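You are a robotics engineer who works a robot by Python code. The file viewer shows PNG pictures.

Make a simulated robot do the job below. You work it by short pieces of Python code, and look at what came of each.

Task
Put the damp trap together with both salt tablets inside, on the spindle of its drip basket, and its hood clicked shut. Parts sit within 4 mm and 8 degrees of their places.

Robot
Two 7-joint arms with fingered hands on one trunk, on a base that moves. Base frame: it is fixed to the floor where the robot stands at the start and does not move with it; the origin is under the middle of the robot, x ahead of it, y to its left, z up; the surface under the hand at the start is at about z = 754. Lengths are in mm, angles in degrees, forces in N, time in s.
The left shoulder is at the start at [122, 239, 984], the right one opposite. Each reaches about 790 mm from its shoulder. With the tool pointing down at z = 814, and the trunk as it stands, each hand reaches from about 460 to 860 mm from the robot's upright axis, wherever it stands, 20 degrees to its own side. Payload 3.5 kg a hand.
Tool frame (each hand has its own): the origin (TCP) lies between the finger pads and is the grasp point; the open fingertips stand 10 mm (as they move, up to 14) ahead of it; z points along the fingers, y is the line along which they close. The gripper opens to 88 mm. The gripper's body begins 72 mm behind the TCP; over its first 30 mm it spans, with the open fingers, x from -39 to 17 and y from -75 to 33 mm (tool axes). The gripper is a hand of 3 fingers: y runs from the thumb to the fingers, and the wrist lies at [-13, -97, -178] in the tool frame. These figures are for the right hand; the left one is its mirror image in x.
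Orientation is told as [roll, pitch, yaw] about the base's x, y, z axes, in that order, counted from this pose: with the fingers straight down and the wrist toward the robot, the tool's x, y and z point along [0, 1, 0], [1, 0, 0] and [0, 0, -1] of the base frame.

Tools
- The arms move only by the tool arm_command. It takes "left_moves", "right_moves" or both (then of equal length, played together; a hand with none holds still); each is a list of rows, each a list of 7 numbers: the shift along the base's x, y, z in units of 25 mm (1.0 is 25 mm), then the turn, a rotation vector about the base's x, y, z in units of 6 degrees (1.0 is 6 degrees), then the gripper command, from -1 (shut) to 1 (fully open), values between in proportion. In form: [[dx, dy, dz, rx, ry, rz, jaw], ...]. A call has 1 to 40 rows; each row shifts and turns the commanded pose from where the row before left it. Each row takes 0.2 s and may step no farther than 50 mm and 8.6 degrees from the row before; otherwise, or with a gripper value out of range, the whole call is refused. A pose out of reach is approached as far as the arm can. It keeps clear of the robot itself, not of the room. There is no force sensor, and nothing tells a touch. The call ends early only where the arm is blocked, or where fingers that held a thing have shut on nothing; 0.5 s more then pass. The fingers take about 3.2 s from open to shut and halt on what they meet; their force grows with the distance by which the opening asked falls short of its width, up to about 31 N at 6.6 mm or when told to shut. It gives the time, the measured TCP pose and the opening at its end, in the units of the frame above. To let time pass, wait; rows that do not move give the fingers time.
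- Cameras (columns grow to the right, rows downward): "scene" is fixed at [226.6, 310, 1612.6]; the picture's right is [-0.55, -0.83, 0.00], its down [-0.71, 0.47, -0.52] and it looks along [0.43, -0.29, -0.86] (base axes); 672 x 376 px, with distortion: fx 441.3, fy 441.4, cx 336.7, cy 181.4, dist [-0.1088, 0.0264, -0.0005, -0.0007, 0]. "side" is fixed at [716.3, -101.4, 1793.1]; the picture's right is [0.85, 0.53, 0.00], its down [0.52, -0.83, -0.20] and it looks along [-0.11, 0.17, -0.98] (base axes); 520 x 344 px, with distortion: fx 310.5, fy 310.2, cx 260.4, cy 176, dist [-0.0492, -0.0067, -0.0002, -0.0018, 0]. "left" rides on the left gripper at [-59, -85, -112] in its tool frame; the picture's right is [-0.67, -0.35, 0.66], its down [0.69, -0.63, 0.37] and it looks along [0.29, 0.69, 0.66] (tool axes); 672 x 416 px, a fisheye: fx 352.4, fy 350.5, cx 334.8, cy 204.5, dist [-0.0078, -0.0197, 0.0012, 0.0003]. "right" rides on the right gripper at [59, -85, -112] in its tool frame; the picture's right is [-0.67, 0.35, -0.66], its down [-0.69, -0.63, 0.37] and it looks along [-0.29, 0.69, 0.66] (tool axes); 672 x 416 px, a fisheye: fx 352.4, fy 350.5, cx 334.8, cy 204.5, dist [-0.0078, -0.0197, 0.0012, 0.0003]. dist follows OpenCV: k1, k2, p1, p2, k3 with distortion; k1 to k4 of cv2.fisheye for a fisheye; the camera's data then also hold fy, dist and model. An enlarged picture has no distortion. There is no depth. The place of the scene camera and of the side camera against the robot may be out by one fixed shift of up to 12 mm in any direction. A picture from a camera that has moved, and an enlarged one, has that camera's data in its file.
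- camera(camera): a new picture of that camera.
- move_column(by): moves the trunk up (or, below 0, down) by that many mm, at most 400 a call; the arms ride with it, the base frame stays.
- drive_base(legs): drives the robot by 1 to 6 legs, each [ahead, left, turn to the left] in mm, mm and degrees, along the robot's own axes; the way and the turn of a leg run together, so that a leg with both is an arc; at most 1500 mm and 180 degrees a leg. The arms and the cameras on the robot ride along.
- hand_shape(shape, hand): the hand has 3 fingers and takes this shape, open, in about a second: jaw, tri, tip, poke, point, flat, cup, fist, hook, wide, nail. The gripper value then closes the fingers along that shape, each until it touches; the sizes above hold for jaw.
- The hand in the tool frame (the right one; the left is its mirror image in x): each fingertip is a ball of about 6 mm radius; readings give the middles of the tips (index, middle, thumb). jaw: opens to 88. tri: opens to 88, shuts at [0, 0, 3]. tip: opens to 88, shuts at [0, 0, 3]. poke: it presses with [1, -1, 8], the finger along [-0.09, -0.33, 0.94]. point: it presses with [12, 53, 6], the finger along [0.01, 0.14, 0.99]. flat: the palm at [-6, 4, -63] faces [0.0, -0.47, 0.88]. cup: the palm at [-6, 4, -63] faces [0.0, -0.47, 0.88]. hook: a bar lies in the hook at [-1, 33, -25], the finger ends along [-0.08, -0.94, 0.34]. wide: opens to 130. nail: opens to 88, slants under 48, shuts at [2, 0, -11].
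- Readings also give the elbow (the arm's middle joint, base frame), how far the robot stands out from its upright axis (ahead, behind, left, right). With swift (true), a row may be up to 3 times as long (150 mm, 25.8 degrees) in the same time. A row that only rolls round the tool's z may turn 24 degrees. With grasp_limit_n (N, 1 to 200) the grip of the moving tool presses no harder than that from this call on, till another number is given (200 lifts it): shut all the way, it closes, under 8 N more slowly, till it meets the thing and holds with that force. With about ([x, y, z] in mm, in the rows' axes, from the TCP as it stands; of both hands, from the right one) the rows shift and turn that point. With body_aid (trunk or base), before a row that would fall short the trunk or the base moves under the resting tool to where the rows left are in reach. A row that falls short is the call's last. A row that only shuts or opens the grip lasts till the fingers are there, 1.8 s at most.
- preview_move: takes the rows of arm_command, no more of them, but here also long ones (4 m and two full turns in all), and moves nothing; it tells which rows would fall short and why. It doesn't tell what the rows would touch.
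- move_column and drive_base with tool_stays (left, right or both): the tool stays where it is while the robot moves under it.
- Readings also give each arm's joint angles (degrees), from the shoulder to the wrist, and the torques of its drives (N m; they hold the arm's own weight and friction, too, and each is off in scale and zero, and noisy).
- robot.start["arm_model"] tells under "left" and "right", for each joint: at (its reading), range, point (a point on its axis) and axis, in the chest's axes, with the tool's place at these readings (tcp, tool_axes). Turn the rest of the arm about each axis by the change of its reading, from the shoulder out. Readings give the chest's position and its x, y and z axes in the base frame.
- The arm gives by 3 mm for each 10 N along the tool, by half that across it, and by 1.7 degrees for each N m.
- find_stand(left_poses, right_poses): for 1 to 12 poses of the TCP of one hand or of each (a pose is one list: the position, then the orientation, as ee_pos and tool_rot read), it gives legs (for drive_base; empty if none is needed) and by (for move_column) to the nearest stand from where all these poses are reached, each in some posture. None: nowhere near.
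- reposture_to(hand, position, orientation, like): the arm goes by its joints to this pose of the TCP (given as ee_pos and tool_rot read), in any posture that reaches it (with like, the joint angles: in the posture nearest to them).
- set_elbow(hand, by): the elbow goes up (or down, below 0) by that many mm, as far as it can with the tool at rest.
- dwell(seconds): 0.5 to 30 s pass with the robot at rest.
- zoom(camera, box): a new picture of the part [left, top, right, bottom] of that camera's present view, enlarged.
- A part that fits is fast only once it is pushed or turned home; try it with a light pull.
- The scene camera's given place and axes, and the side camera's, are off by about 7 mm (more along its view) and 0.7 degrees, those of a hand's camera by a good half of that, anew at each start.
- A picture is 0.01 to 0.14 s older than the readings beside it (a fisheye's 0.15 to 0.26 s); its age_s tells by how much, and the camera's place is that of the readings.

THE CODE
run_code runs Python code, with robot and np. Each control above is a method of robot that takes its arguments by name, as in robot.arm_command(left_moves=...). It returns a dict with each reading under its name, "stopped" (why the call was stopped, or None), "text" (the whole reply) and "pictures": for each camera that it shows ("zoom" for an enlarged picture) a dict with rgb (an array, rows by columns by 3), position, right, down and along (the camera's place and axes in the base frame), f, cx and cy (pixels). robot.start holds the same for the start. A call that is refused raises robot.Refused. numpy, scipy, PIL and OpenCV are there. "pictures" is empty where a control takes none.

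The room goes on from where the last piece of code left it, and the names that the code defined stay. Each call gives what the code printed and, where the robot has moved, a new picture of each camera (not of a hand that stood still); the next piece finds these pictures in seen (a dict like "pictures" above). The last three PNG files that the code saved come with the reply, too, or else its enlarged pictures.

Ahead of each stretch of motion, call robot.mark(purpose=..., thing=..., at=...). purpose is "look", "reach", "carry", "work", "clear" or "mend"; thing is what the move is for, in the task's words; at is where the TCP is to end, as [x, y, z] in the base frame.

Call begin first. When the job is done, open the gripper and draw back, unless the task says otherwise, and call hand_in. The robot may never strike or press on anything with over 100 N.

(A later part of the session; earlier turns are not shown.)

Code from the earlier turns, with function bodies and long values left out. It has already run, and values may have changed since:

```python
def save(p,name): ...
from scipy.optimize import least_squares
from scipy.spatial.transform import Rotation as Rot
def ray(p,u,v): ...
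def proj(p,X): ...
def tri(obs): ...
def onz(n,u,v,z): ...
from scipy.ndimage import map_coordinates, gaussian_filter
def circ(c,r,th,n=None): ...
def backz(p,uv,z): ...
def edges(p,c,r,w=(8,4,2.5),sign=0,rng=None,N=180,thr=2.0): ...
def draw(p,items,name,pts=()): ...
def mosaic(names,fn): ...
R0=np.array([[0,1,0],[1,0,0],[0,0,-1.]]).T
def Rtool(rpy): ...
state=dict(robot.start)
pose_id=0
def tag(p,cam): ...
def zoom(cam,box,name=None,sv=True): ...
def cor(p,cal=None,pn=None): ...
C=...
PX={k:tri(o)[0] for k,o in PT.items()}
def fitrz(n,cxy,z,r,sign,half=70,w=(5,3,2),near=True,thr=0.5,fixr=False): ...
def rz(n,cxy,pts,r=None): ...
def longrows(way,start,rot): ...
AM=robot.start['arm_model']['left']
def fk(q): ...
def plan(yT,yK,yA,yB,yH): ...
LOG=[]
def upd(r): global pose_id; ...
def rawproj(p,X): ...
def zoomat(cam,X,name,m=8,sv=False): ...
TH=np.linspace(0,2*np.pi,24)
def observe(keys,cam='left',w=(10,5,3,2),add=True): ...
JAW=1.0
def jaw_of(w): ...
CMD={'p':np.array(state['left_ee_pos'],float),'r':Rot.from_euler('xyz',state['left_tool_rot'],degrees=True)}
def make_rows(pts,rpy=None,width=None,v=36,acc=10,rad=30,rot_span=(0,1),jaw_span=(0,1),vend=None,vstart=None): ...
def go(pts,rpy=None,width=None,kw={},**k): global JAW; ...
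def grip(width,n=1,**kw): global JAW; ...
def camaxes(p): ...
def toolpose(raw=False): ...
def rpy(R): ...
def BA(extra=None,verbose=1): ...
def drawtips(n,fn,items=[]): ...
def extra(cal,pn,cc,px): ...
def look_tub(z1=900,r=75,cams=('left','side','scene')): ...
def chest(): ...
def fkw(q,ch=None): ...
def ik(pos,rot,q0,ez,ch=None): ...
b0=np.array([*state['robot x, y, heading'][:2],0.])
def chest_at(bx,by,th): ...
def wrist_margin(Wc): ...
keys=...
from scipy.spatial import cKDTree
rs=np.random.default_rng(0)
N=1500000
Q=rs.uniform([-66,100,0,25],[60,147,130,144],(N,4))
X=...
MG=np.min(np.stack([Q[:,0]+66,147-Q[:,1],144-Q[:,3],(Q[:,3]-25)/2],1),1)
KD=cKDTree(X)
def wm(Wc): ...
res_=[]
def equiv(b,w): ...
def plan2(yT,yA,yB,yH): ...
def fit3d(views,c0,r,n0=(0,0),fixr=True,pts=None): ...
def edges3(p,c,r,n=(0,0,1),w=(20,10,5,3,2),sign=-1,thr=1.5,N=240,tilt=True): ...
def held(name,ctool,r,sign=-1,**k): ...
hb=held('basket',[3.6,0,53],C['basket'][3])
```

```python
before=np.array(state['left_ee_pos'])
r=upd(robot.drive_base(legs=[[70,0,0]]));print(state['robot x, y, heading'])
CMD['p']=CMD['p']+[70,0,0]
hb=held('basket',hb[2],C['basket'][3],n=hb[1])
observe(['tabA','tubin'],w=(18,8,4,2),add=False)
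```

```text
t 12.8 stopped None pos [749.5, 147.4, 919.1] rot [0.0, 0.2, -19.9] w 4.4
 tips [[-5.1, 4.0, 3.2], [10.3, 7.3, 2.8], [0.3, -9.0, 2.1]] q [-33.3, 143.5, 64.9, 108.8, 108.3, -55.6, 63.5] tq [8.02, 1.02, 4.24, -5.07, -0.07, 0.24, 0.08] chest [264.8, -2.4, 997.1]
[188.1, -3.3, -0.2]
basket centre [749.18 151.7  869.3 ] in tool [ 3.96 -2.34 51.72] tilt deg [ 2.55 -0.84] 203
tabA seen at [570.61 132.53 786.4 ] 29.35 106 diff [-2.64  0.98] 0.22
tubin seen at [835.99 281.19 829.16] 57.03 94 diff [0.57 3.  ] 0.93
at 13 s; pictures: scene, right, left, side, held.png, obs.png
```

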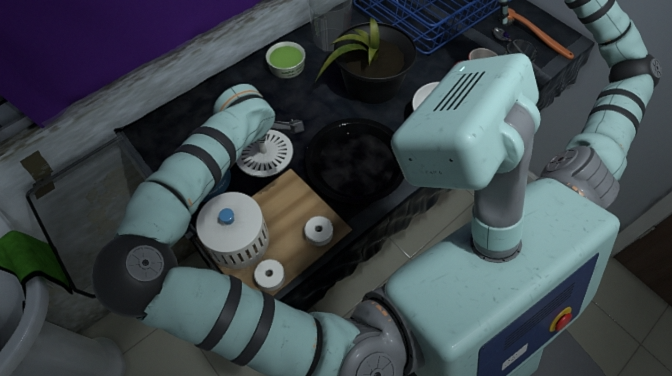

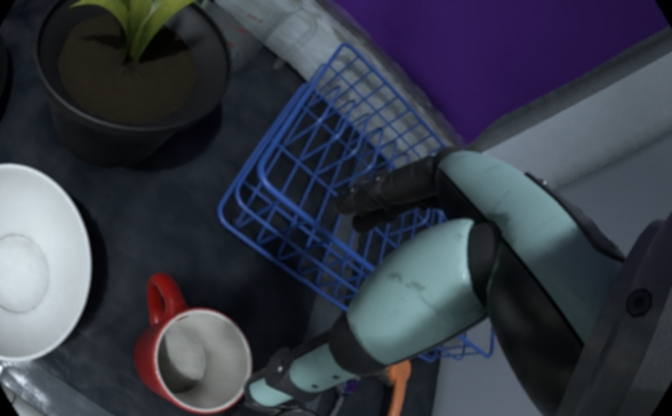

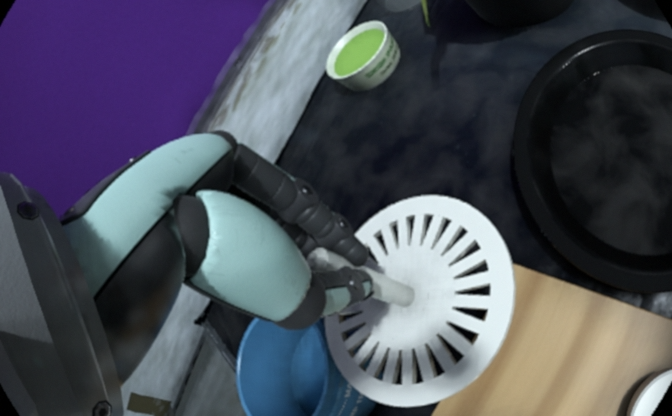

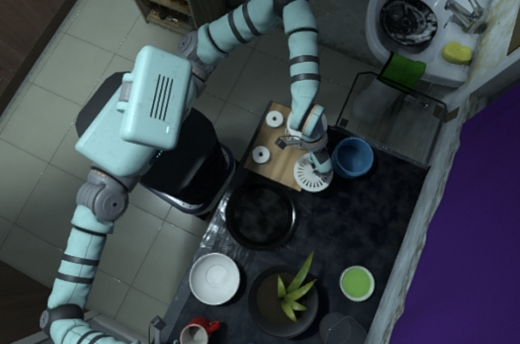

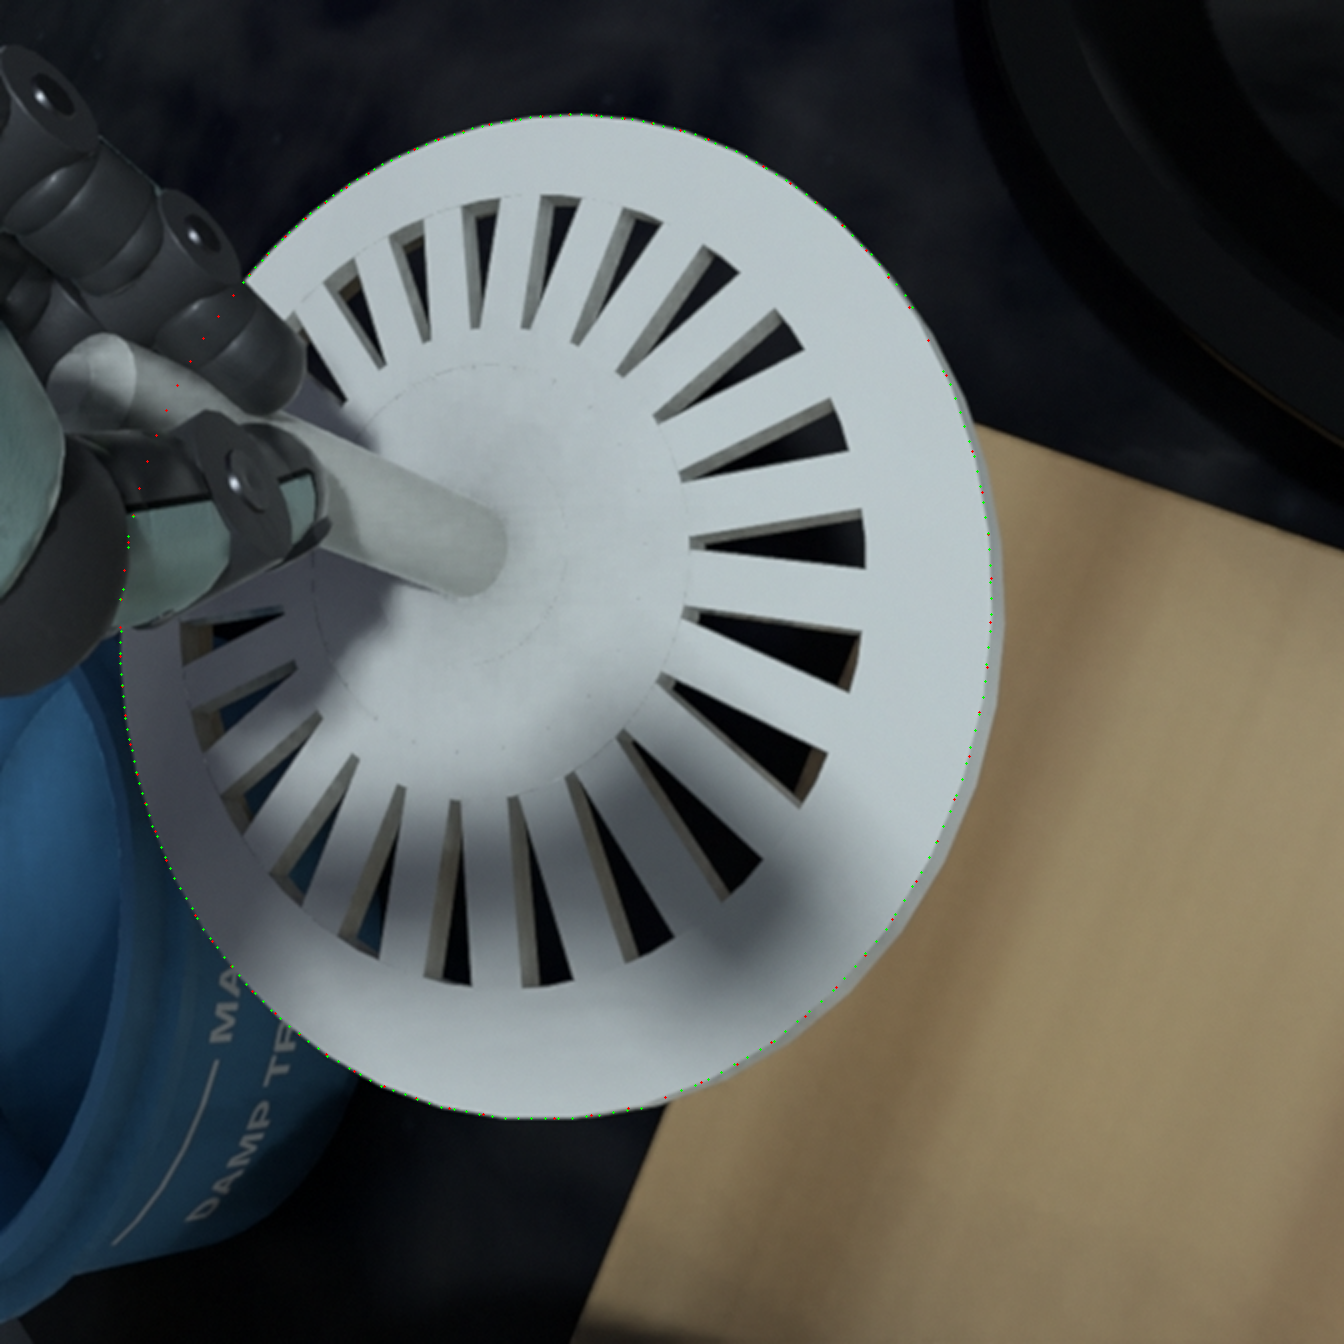

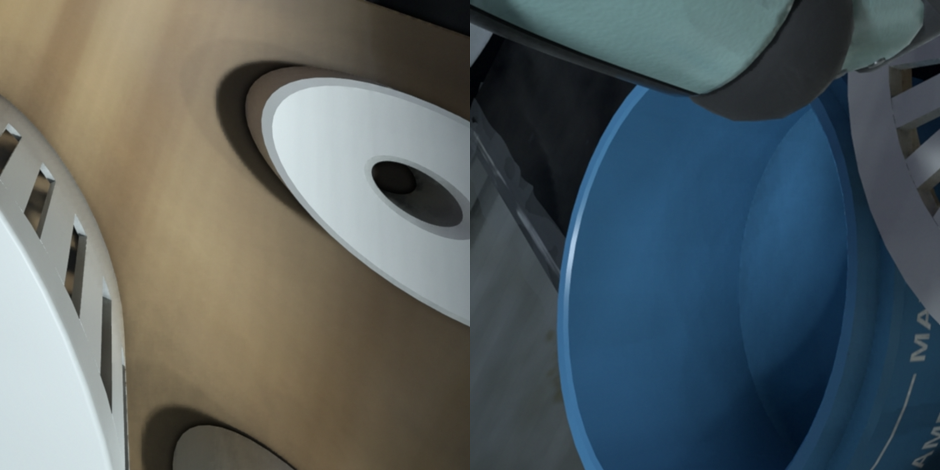

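```python
def level(n):
    n=np.array(n,float);n/=np.linalg.norm(n);return Rot.from_rotvec(np.cross(n,[0,0,1.]))
t,R=toolpose();L=level(hb[1]);Rn=L.as_matrix()@R
tgt=np.r_[C['tubin'][:2],858]-Rn@hb[2];print(tgt,rpy(Rn))
d=tgt-(t+np.array(state['left_ee_pos']))/2
go([CMD['p']+d*[.6,.5,0],CMD['p']+d],L*CMD['r'],v=26,acc=6,rad=60)
hb=held('basket',hb[2],C['basket'][3])
look_tub(875,68,('left','side'))
```

```text
[834.06 274.42 909.77] [  0.04  -2.58 -19.94]
t 15.2 stopped stopped in row 11 (left hand): the held thing left the tool; the commanded pose is now the measured one pos [833.1, 274.0, 911.1] rot [0.2, -2.5, -19.9] w 0.2
 tips [[-5.3, 2.1, 3.2], [9.0, 2.4, 3.0], [1.6, -5.4, 2.4]] q [-45.1, 137.6, 65.6, 87.4, 120.1, -48.5, 27.2] tq [8.69, 0.12, 4.07, -4.32, 0.07, 0.31, 0.12] chest [265.3, -2.1, 996.9]
 rows 11 err [-5.15 -2.13  3.39]
basket centre [834.21 279.74 863.7 ] in tool [ 5.56 -1.91 46.66] tilt deg [ 1.81 -0.74] 40
at 15 s; pictures: scene, left, side, held.png, left8.png, side8.png
```

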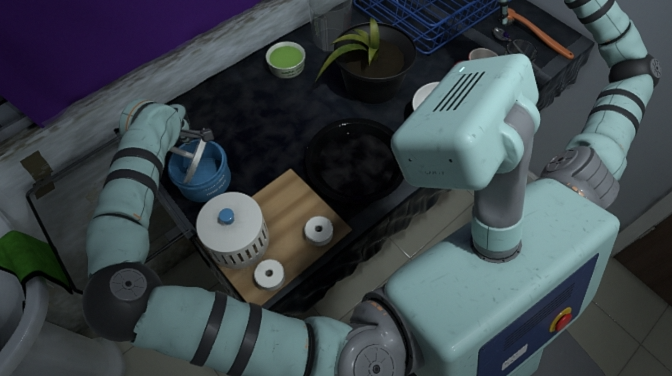

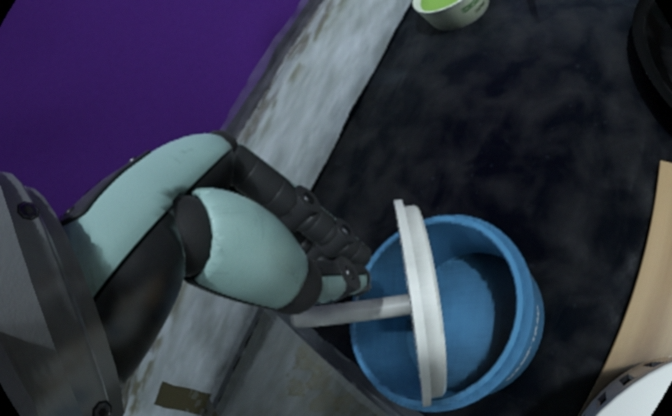

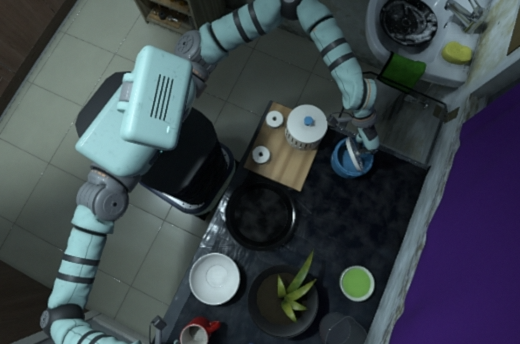

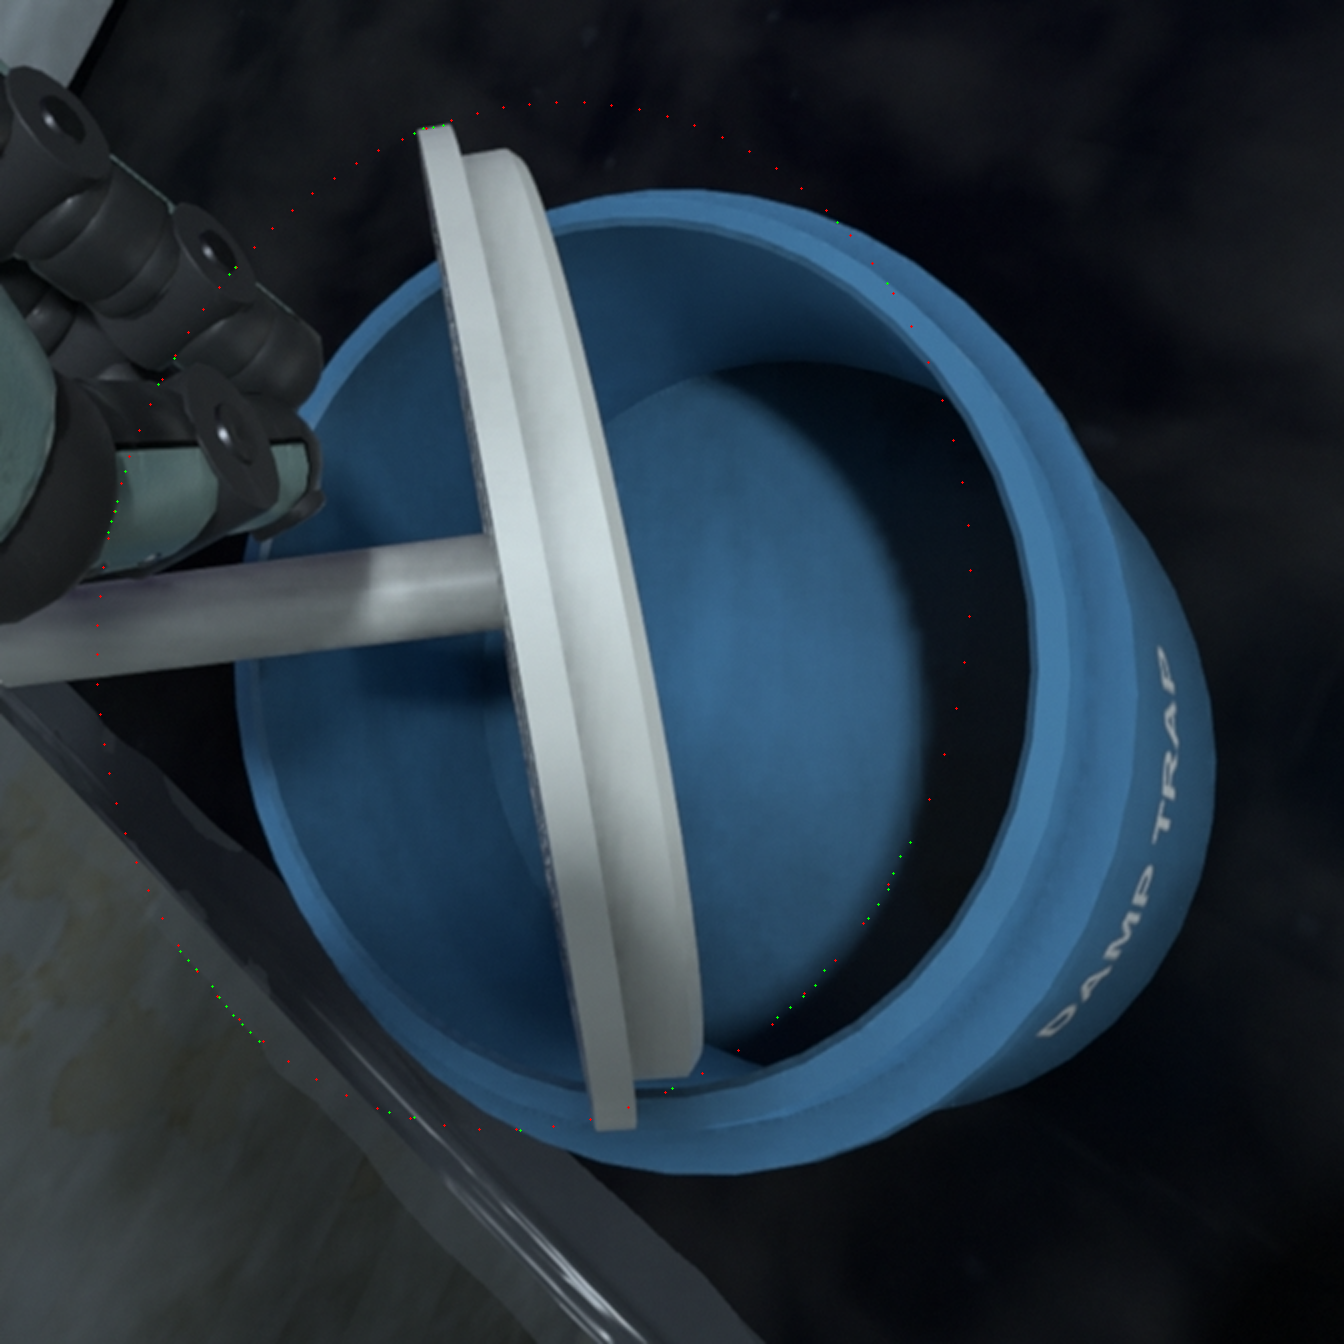

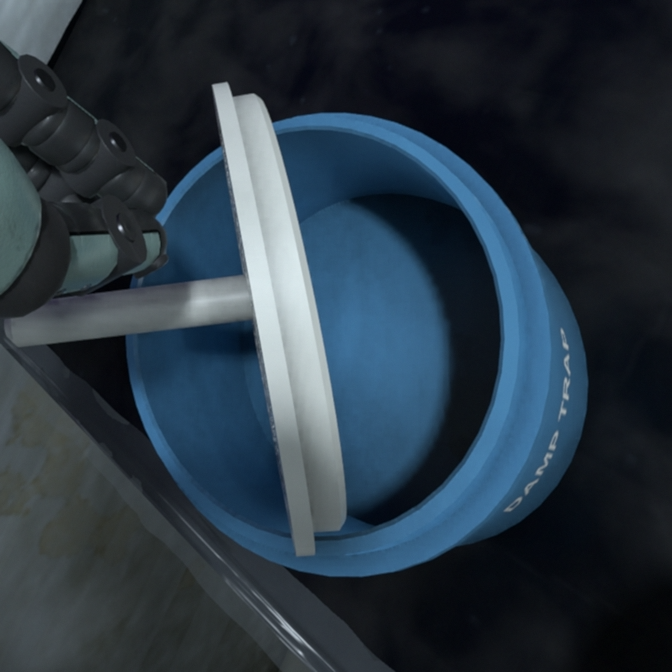

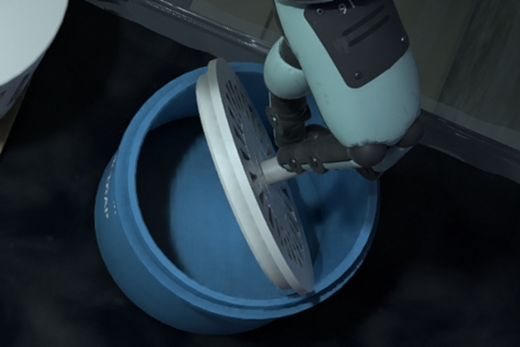

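```python
X=np.vstack([circ([*C['tubin'][:2],z],85,TH) for z in (790,915)])
for c in ('left','side','scene'): zoomat(c,X,f'm_{c}',m=2,sv=True)
print(LOG[-1]['text'])
```

```text
time_s: 15.2
left_ee_pos: [833.1, 274.0, 911.1]
left_tool_rot: [0.2, -2.5, -19.9]
left_width: 0.2
left_shape: jaw
left_fingertips: [[-5.3, 2.1, 3.2], [9.0, 2.4, 3.0], [1.6, -5.4, 2.4]]
left_joint angles: [-45.1, 137.6, 65.6, 87.4, 120.1, -48.5, 27.2]
left_joint torques: [8.69, 0.12, 4.07, -4.32, 0.07, 0.31, 0.12]
left_elbow: [475.1, 440.5, 1121.2]
right_ee_pos: [730.7, -419.3, 989.6]
right_tool_rot: [0.0, 0.0, -0.3]
right_width: 87.6
right_shape: jaw
right_fingertips: [[5.0, 49.1, 1.7], [-9.4, 49.7, 2.4], [0.5, -49.9, 1.8]]
right_joint angles: [51.5, 89.1, 6.4, 102.5, 117.7, -111.6, 61.2]
right_joint torques: [7.11, 11.53, 5.18, -0.38, -0.13, 0.08, 0.07]
right_elbow: [417.7, -523.0, 1004.9]
left joints allow a turn about the tool's z of: [50.0, -50.0]
trunk travel left (down, up): [-90.0, 365.0]
robot x, y, heading: [188.0, -3.3, -0.2]
stands out: [684.0, 242.0, 517.0, 590.0]
chest position: [265.3, -2.1, 996.9]
chest axes: [[0.9384, -0.0031, -0.3457], [0.0034, 1.0, 0.0003], [0.3457, -0.0014, 0.9384]]
stopped in row 11 (left hand): the held thing left the tool; the commanded pose is now the measured one
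at 15 s; pictures: m_left.png, m_side.png, m_scene.png
```

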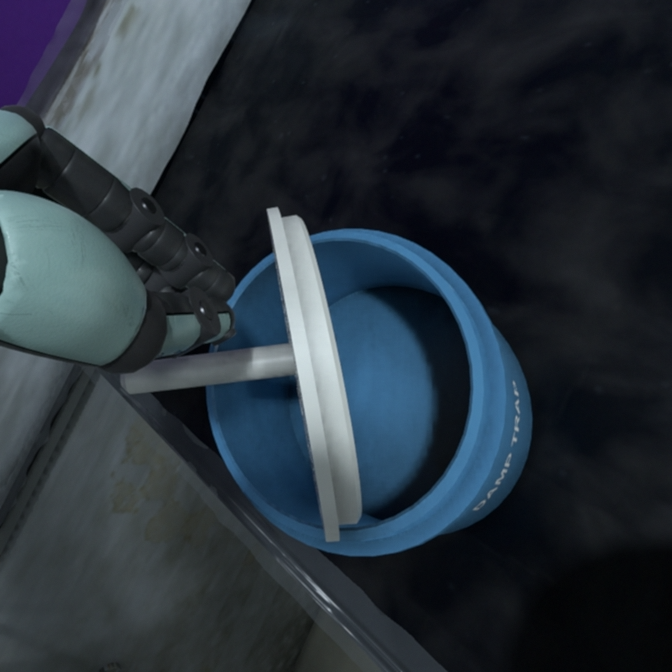

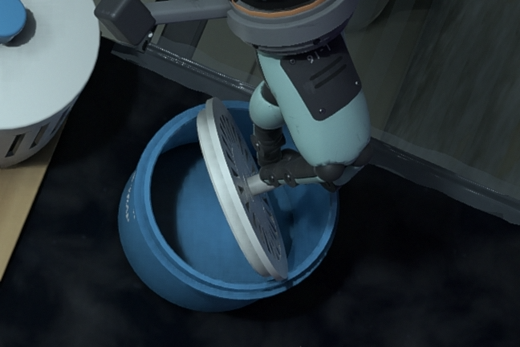

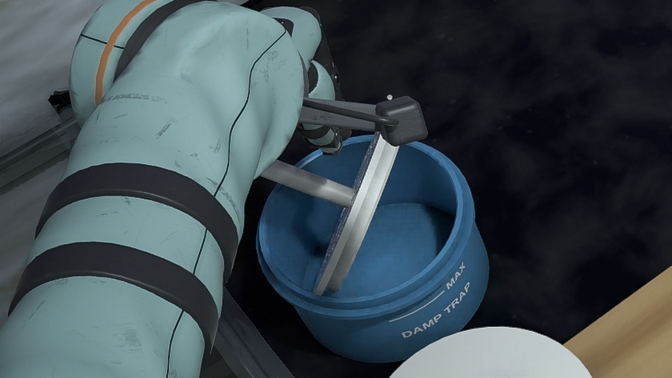

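```python
CMD['p']=np.array(state['left_ee_pos'],float);CMD['r']=Rot.from_euler('xyz',state['left_tool_rot'],degrees=True)
for cam in ('left','side','scene'): observe(['tubin'],cam,w=(10,5,3,2),add=(cam=='left'))
BA(extra,verbose=1)
RB=C['basket'][3];LS=PX['sp_tip'][2]-C['basket'][2];print('spindle len',LS)
def fit_basket(pts,rim,x0):
    def nv(q): return np.array([np.cos(q[3])*np.sin(q[4]),np.sin(q[3])*np.sin(q[4]),np.cos(q[4])])
    def res(q):
        n=nv(q);out=[]
        for nm,h,u,v in pts: out+=list(proj(cor(nm),q[:3]+h*n)-[u,v])
        for nm,u,v in rim:
            uv=proj(cor(nm),circ(q[:3],RB,np.linspace(0,2*np.pi,3000),n));out.append(np.linalg.norm(uv-[u,v],axis=1).min())
        return out
    f=least_squares(res,x0,diff_step=1e-4);return f.x[:3],nv(f.x),f
bc,bn,f=fit_basket([('m_left',LS,123,383),('m_left',0,297,360),('m_side',0,252,184),('m_scene',0,351,198)],[('m_left',267,210),('m_left',327,541),('m_side',215,98),('m_side',284,277),('m_side',232,182),('m_side',281,232),('m_side',237,122),('m_scene',315,291)],[835,280,855,1.,1.1])
print(bc,bn,np.degrees(f.x[3:]),f.fun,'tip',bc+LS*bn,'tool',toolpose()[0])
for c in ('left','side','scene'): draw(cor(f'm_{c}'),[(bc,RB,bn),(bc+LS*bn,3.5,bn),(bc+(LS-5)*bn,6.5,bn),(bc,6.5,bn),(bc-4*bn,RB,bn),(bc-10.5*bn,54.6,bn)],f'f_{c}.png')
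```

```text
tubin seen at [834.36 281.02 829.16] 55.86 135 diff [-1.05  2.84] -0.24
tubin seen at [835.25 278.86 829.16] 56.53 88 diff [-0.17  0.67] 0.43
tubin seen at [835.29 278.36 829.16] 56.21 133 diff [-0.13  0.18] 0.11
cost 48.77693557933939
scene [ 0.64 -5.    2.05  0.49 -0.13  0.53] +- [1.37 1.53 1.6  0.08 0.08 0.12]
side [ 1.29  2.36 -3.77 -0.32 -0.15  0.11] +- [2.25 2.25 1.85 0.12 0.12 0.12]
left [ 2.4   0.76  0.45 -0.07 -0.03 -0.05] +- [0.44 0.47 0.66 0.07 0.07 0.12]
1 [ 0.47  0.59 -0.09  0.08  0.13  0.01] [-0.3   0.4   0.25]
2 [-0.05 -0.75 -1.61 -0.02 -0.06 -0.  ] [-0.74 -1.48  0.1 ]
3 [-0.19  0.26  0.93  0.01 -0.04  0.03] [ 0.26 -0.63 -0.75]
8 [ 0.51 -1.62  0.61 -0.08 -0.01 -0.04] [ 0.85 -0.78  0.58]
basket [673.63 152.   774.19  59.81] +- [0.68 0.51 1.01 0.13]
tabA [573.46 131.77 786.01  29.15] +- [0.64 0.52 1.   0.06]
tabB [545.34 264.14 786.03  29.15] +- [0.64 0.54 1.   0.07]
tubin [835.47 279.17 828.72  56.13] +- [0.86 0.67 0.93 0.12]
hood [653.07 281.9  853.85  64.05] +- [0.71 0.54 0.97 0.18]
sp_tip [673.2  151.98 844.14] +- [0.91 0.55 1.18]
knob [653.19 281.68 878.93] +- [1.1  0.72 1.48]
c1 [542.68  68.43 761.52] +- [0.96 0.89 2.02]
spindle len 69.95126133699796
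[835.75 280.63 846.93] [0.57 0.66 0.5 ] [49.26 60.32] [-0.11 -1.08 -3.7   0.23 -2.42  1.81 -0.59  2.06  0.24  0.05  1.33  0.28  0.86  0.08  2.    1.16] tip [875.42 326.68 881.56] tool [832.73 272.68 911.  ]
at 15 s; pictures: f_left.png, f_side.png, f_scene.png
```

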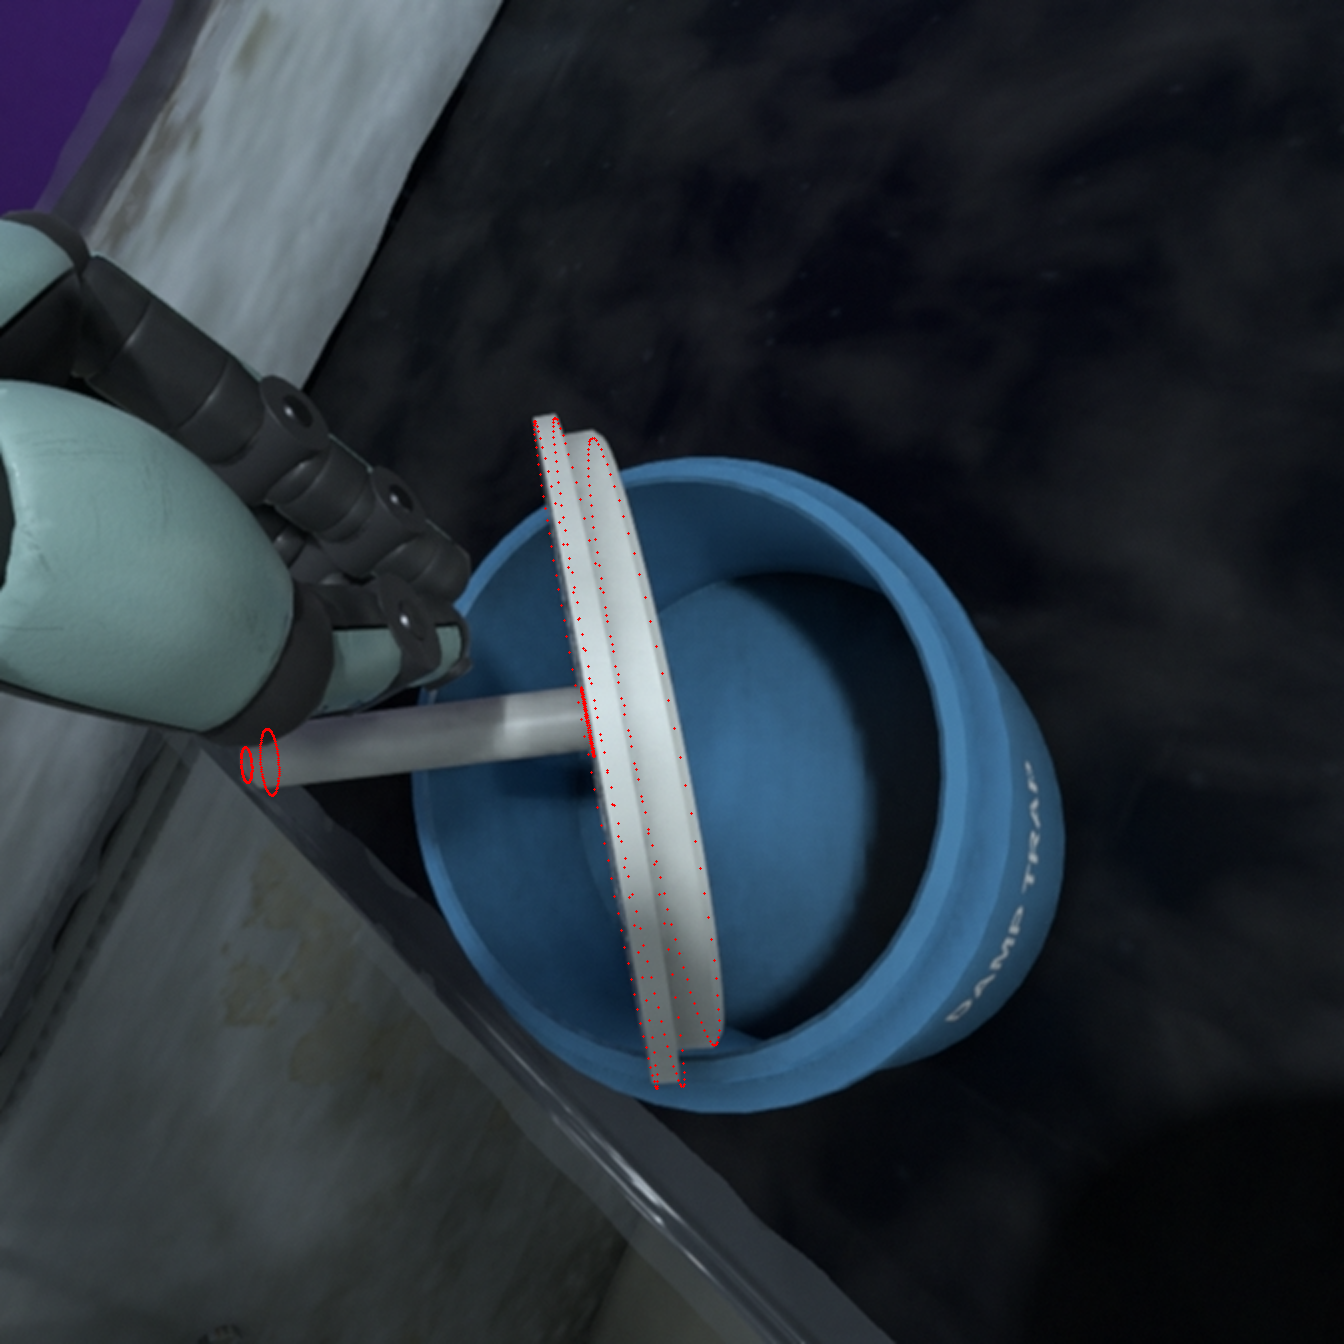

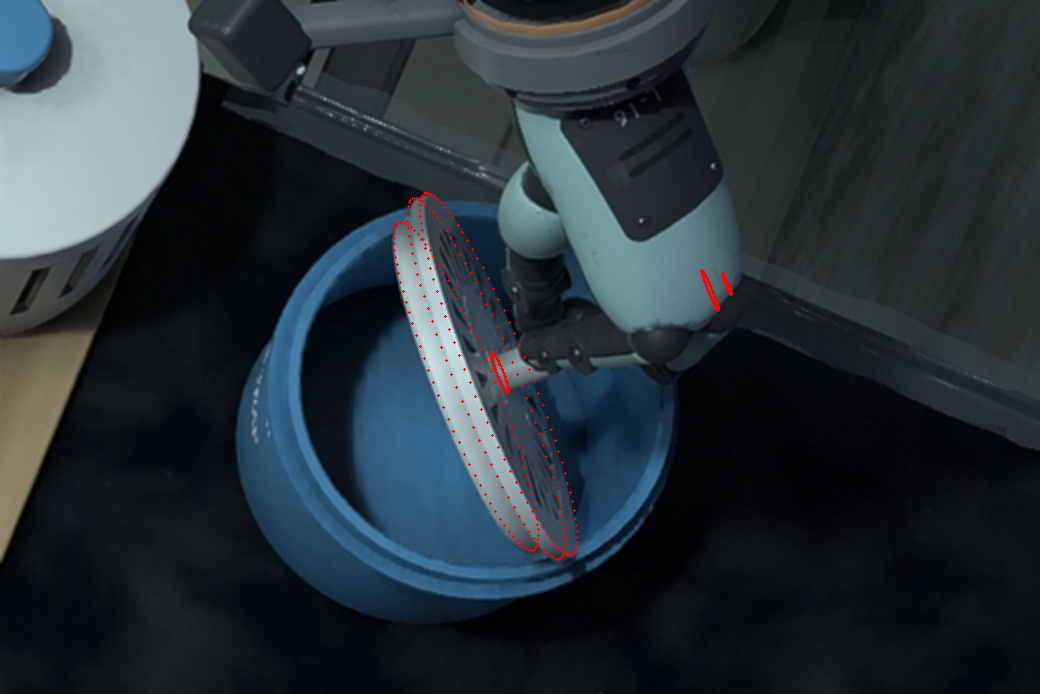

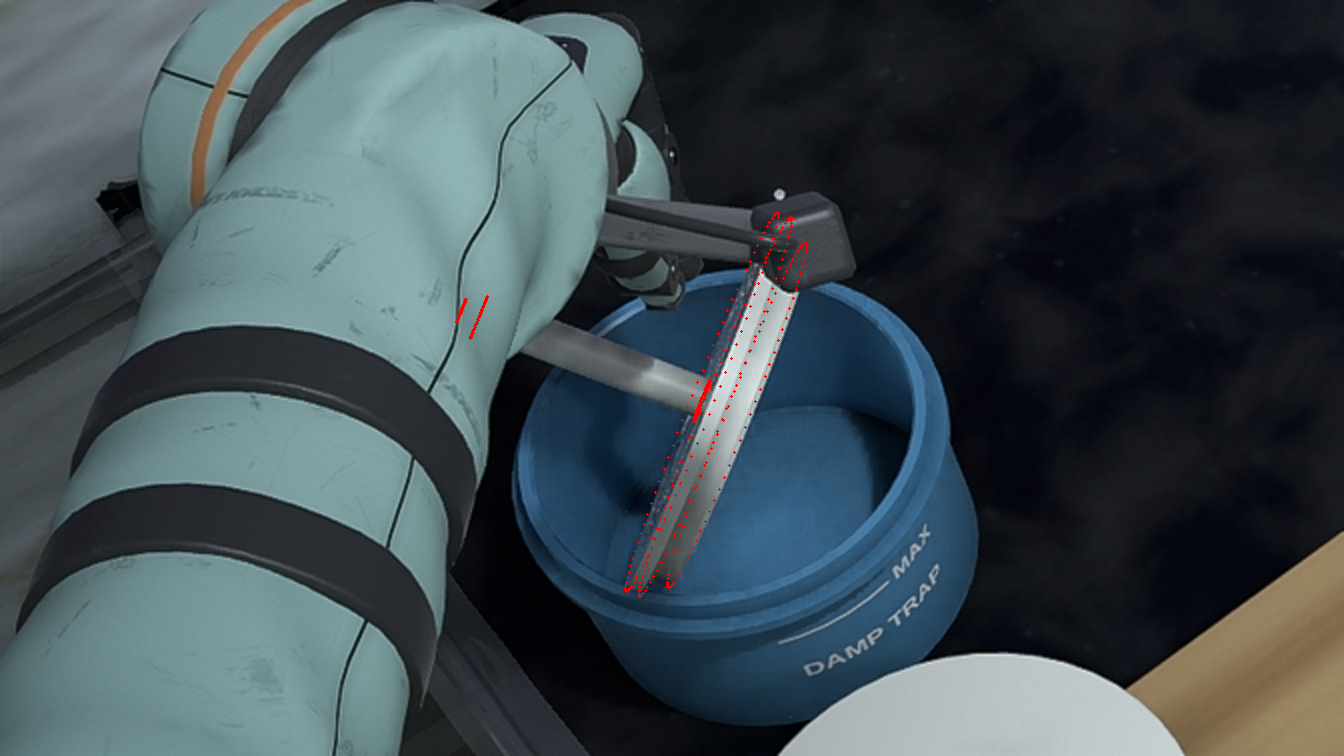

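```python
av=np.array([*bn[:2],0]);av/=np.linalg.norm(av);zv=np.array([0,0,1.])
t,R=toolpose();tc=np.r_[C['tubin'][:2],0];idx=t+R@np.array(state['left_fingertips'][0]);a0=(idx-tc)@av;print(a0,idx[2])
pts=[CMD['p']+av*(9+71.5*np.cos(np.radians(g))-a0)+zv*(827.2+71.5*np.sin(np.radians(g))-idx[2]) for g in (110,121,132,142)]
print(np.array(pts))
robot.mark(purpose='mend',thing='drip basket',at=[float(v) for v in pts[-1]])
go(pts,v=6,acc=4,rad=6)
X=np.vstack([circ([*C['tubin'][:2],z],80,TH) for z in (800,905)])
for c in ('left','side','scene'): zoomat(c,X,f'm2_{c}',m=2,sv=True)
```

```text
-10.865557037340862 907.8938103448081
[[830.11 270.52 897.59]
 [822.03 261.15 891.69]
 [814.84 252.8  883.54]
 [809.3  246.36 874.43]]
t 18.4 stopped None pos [811.0, 244.7, 874.1] rot [0.2, -2.5, -19.9] w 0.2
 tips [[-5.8, 1.3, 3.6], [8.8, 0.5, 2.8], [1.6, -5.4, 2.4]] q [-43.7, 137.9, 60.6, 97.4, 107.5, -41.7, 39.6] tq [9.2, 1.04, 4.5, -4.09, 0.1, 0.22, 0.15] chest [265.3, -2.2, 996.9]
 rows 11 err [ 1.7  -1.66 -0.33]
at 18 s; pictures: scene, left, side, m2_left.png, m2_side.png, m2_scene.png
```

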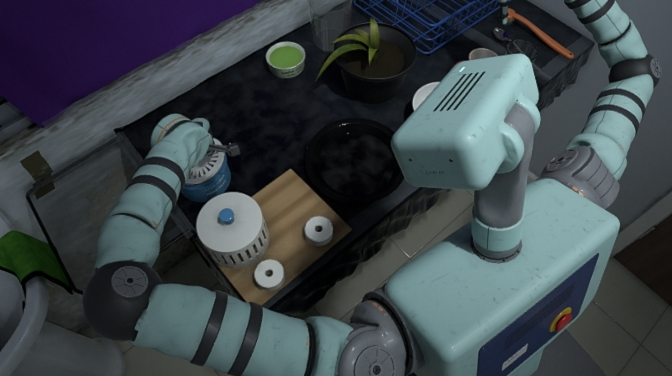

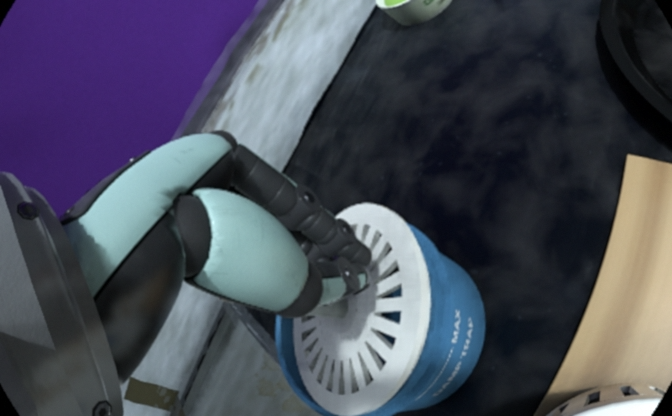

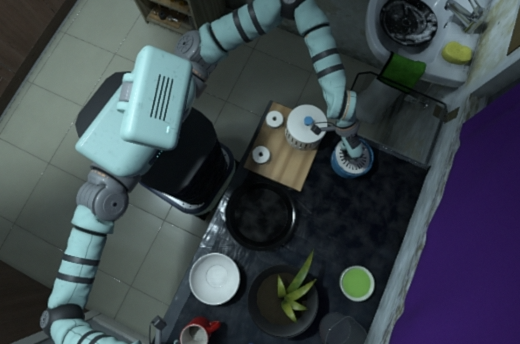

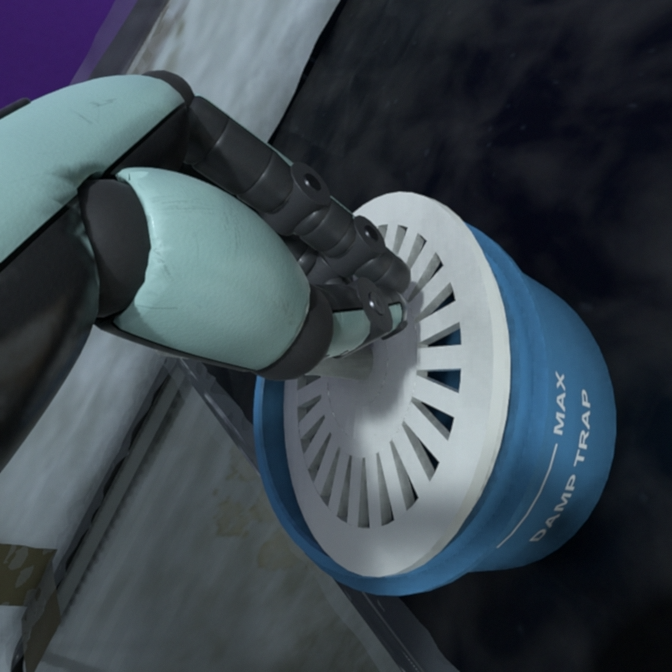

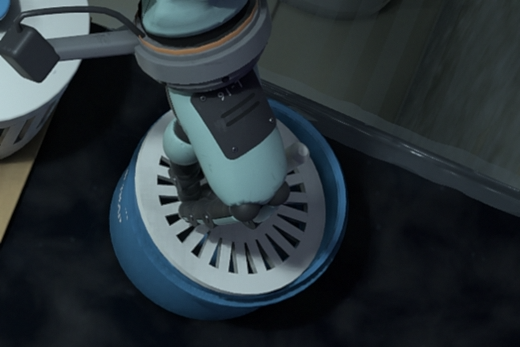

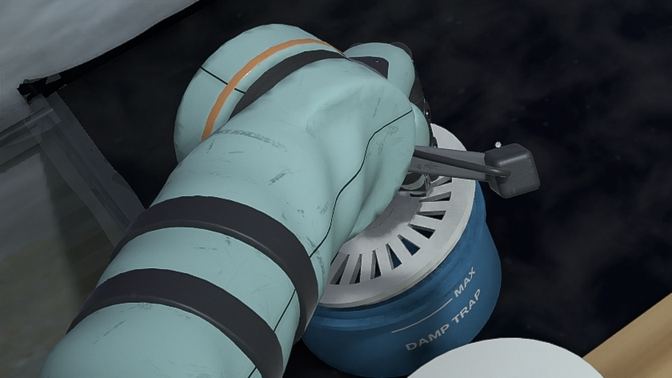

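```python
bc,bn,f=fit_basket([('m2_side',LS,300,151),('m2_left',0,364,364)],[('m2_left',400,192),('m2_left',470,250),('m2_left',494,380),('m2_left',440,540),('m2_left',362,577),('m2_left',300,500),('m2_left',283,400),('m2_side',325,215),('m2_side',250,295),('m2_side',175,265),('m2_side',140,180),('m2_side',300,273)],[830,275,838,.86,.45])
print(bc,bn,np.degrees(f.x[3:]),f.fun,'tip',bc+LS*bn,'tool',toolpose()[0])
V=[]
for c in ('left','side'):
    cc,nn,e=edges3(cor(f'm2_{c}'),bc,RB,bn/bn[2],w=(5,3,2,2),sign=0);print(c,cc,nn/np.linalg.norm(nn),len(e));V.append((cor(f'm2_{c}'),e))
for c in ('left','side'): draw(cor(f'm2_{c}'),[(bc,RB,bn),(bc+LS*bn,3.5,bn),(bc,6.5,bn),([*C['tubin'][:2],829.7],60.2)],f'f_{c}.png')
```

```text
[830.33 273.37 838.92] [0.17 0.2  0.96] [49.99 15.33] [ 2.3  -0.8   0.09 -1.    0.89  2.42  0.3   0.44  1.07  1.92  1.66  0.6   1.5   2.67  2.08  1.05] tip [842.23 287.53 906.38] tool [810.09 245.05 874.32]
left [830.49 273.09 839.72] [0.17 0.2  0.96] 173
side [829.53 271.67 840.09] [0.16 0.18 0.97] 175
at 18 s; pictures: f_left.png, f_side.png
```

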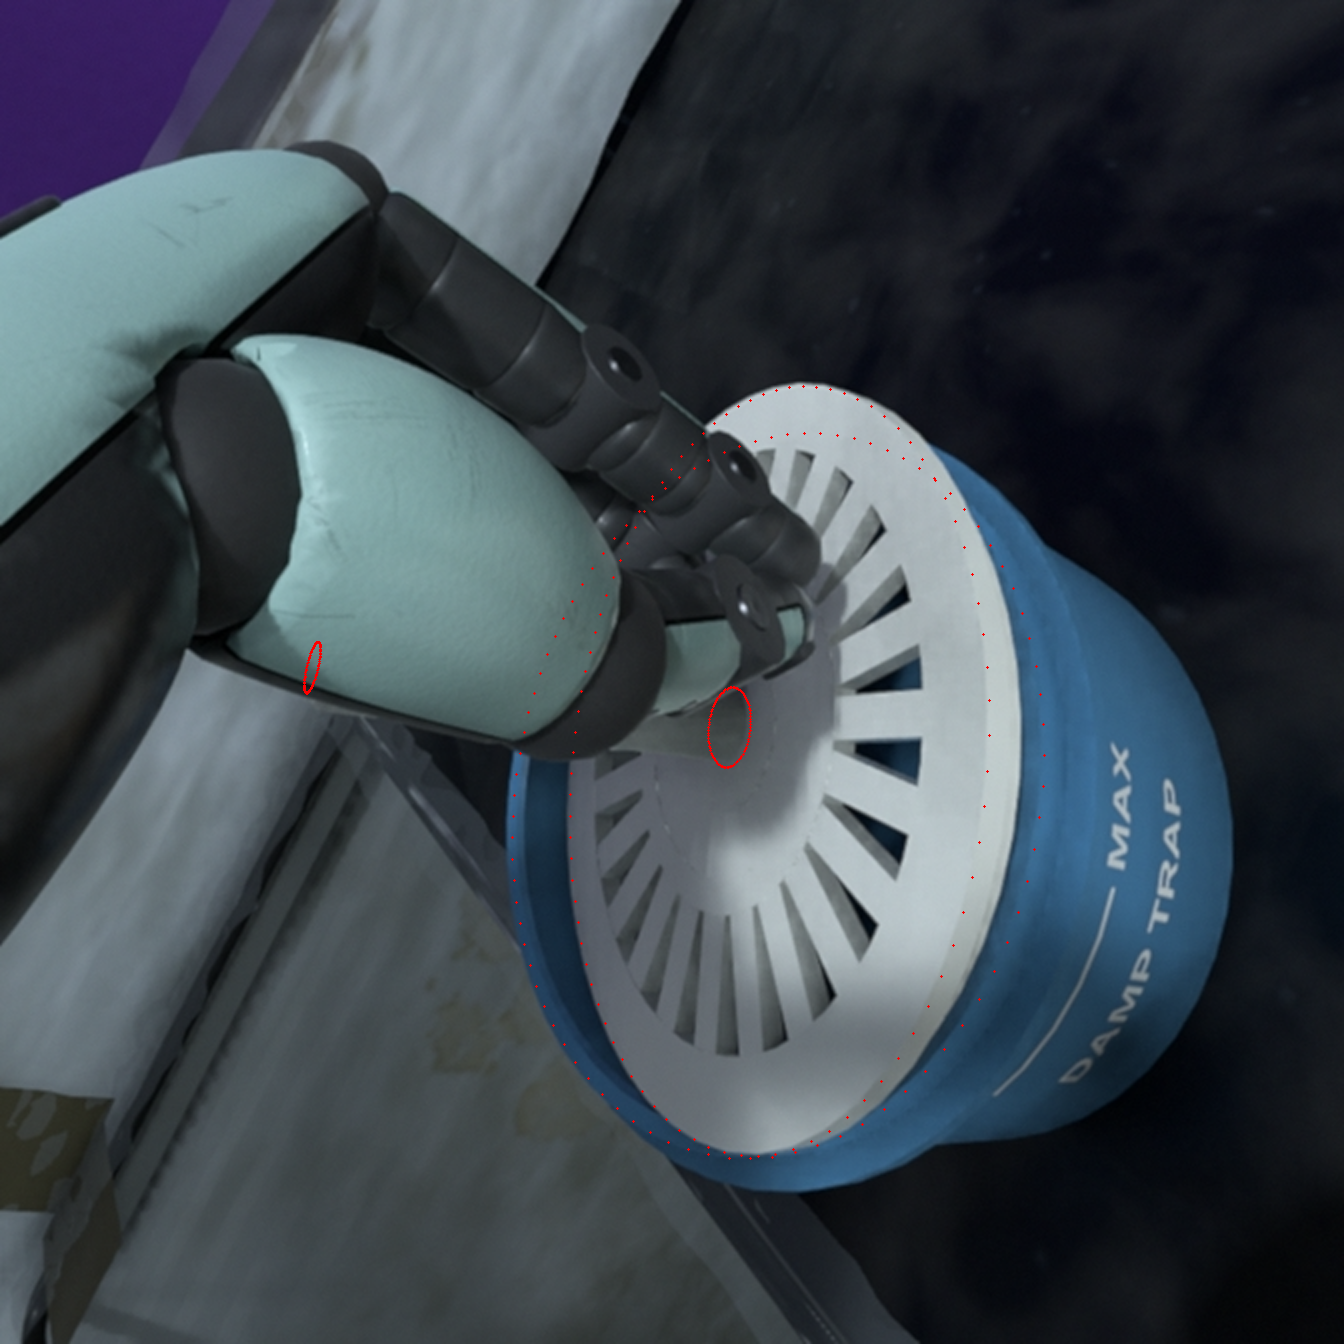

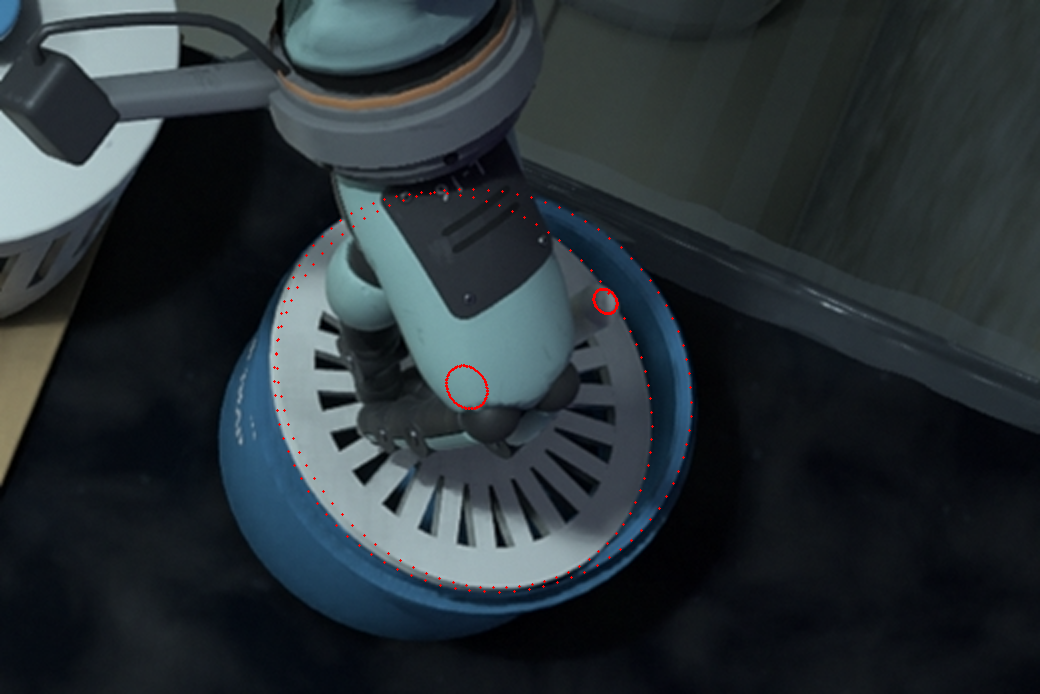

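```python
bc,bn,_=fit3d(V,bc,RB,bn[:2]/bn[2]);bn/=np.linalg.norm(bn);print(bc,bn)
Rg=level(bn).inv()*Rot.from_euler('z',-15,degrees=True);Rn=Rg.as_matrix()@R0
t,R=toolpose();off=CMD['p']-(t+np.array(state['left_ee_pos']))/2
g=bc+42*bn-Rn@[1.8,0.5,0];pre=g-Rn@[36,0,0];print(g,pre,rpy(Rn),off)
robot.mark(purpose='mend',thing='drip basket',at=[float(v) for v in g])
def go2(segs,kw={}):
    """several make_rows segments played as one call"""
    global JAW
    old=(dict(CMD),JAW);rows=[]
    for a,k in segs:
        rw,p,r1,j1,_=make_rows(*a,**k);rows+=rw;CMD['p']=p;CMD['r']=r1;JAW=j1
    pv=robot.preview_move(left_moves=rows)['text']
    if not pv.startswith('every row'):
        print('NOT MOVED',pv);CMD.update(old[0]);JAW=old[1];return None
    r=upd(robot.arm_command(left_moves=rows,**kw));print(' rows',len(rows),'err',np.array(state['left_ee_pos'])-CMD['p']);return r
r=go2([(([pre+off],Rg,40),dict(v=4,acc=10,jaw_span=(0,.5))),(([g+off],),dict(v=10,acc=5))])
def basket_now(c,n,cams=('left','side')):
    V=[];X=np.vstack([circ([*C['tubin'][:2],z],72,TH) for z in (815,880)])
    for cam in cams:
        nm=f'b{pose_id}_{cam}';zoomat(cam,X,nm,m=2)
        cc,nn,e=edges3(cor(nm),c,RB,np.array(n)/n[2],w=(10,5,3,2),sign=-1);V.append((cc,nn/np.linalg.norm(nn)));print(cam,cc,'tilt',np.degrees(np.arctan(nn[:2])),len(e))
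        draw(cor(nm),[(cc,RB,nn),(cc+LS*V[-1][1],3.5,nn),([*C['tubin'][:2],829.7],60.2),([*C['tubin'][:2],822.3],65.6)],f'f_{cam}.png')
    t,R=toolpose();cc,nn=V[0];ct=R.T@(cc-t);nt=R.T@nn;print('tcp',t,'plate in tool',ct,'spindle at tips',ct+nt*(3-ct[2])/nt[2])
    return V
Vb=basket_now(bc,bn)
```

```text
[829.79 272.07 840.22] [0.17 0.19 0.97]
[836.07 278.45 881.29] [827.45 244.45 889.37] [-13.06   6.61 -15.76] [-1.25  1.49  0.22]
t 21.2 stopped None pos [834.4, 277.8, 880.2] rot [-13.1, 6.6, -15.7] w 38.8
 tips [[-4.6, 26.2, 2.8], [9.2, 26.7, 3.3], [0.1, -26.6, 3.4]] q [-53.2, 141.7, 68.2, 75.0, 141.5, -56.1, 20.9] tq [10.37, -1.29, 4.08, -3.94, 0.23, 0.34, 0.15] chest [265.2, -0.4, 997.0]
 rows 13 err [-0.43 -2.14 -1.31]
left [829.4  273.14 837.13] tilt [ 8.76 11.27] 177
side [829.39 271.37 841.25] tilt [ 9.25 10.42] 183
tcp [834.04 277.38 880.31] plate in tool [ 4.61  1.64 43.36] spindle at tips [4.6  0.84 3.  ]
at 21 s; pictures: scene, left, side, f_left.png, f_side.png
```

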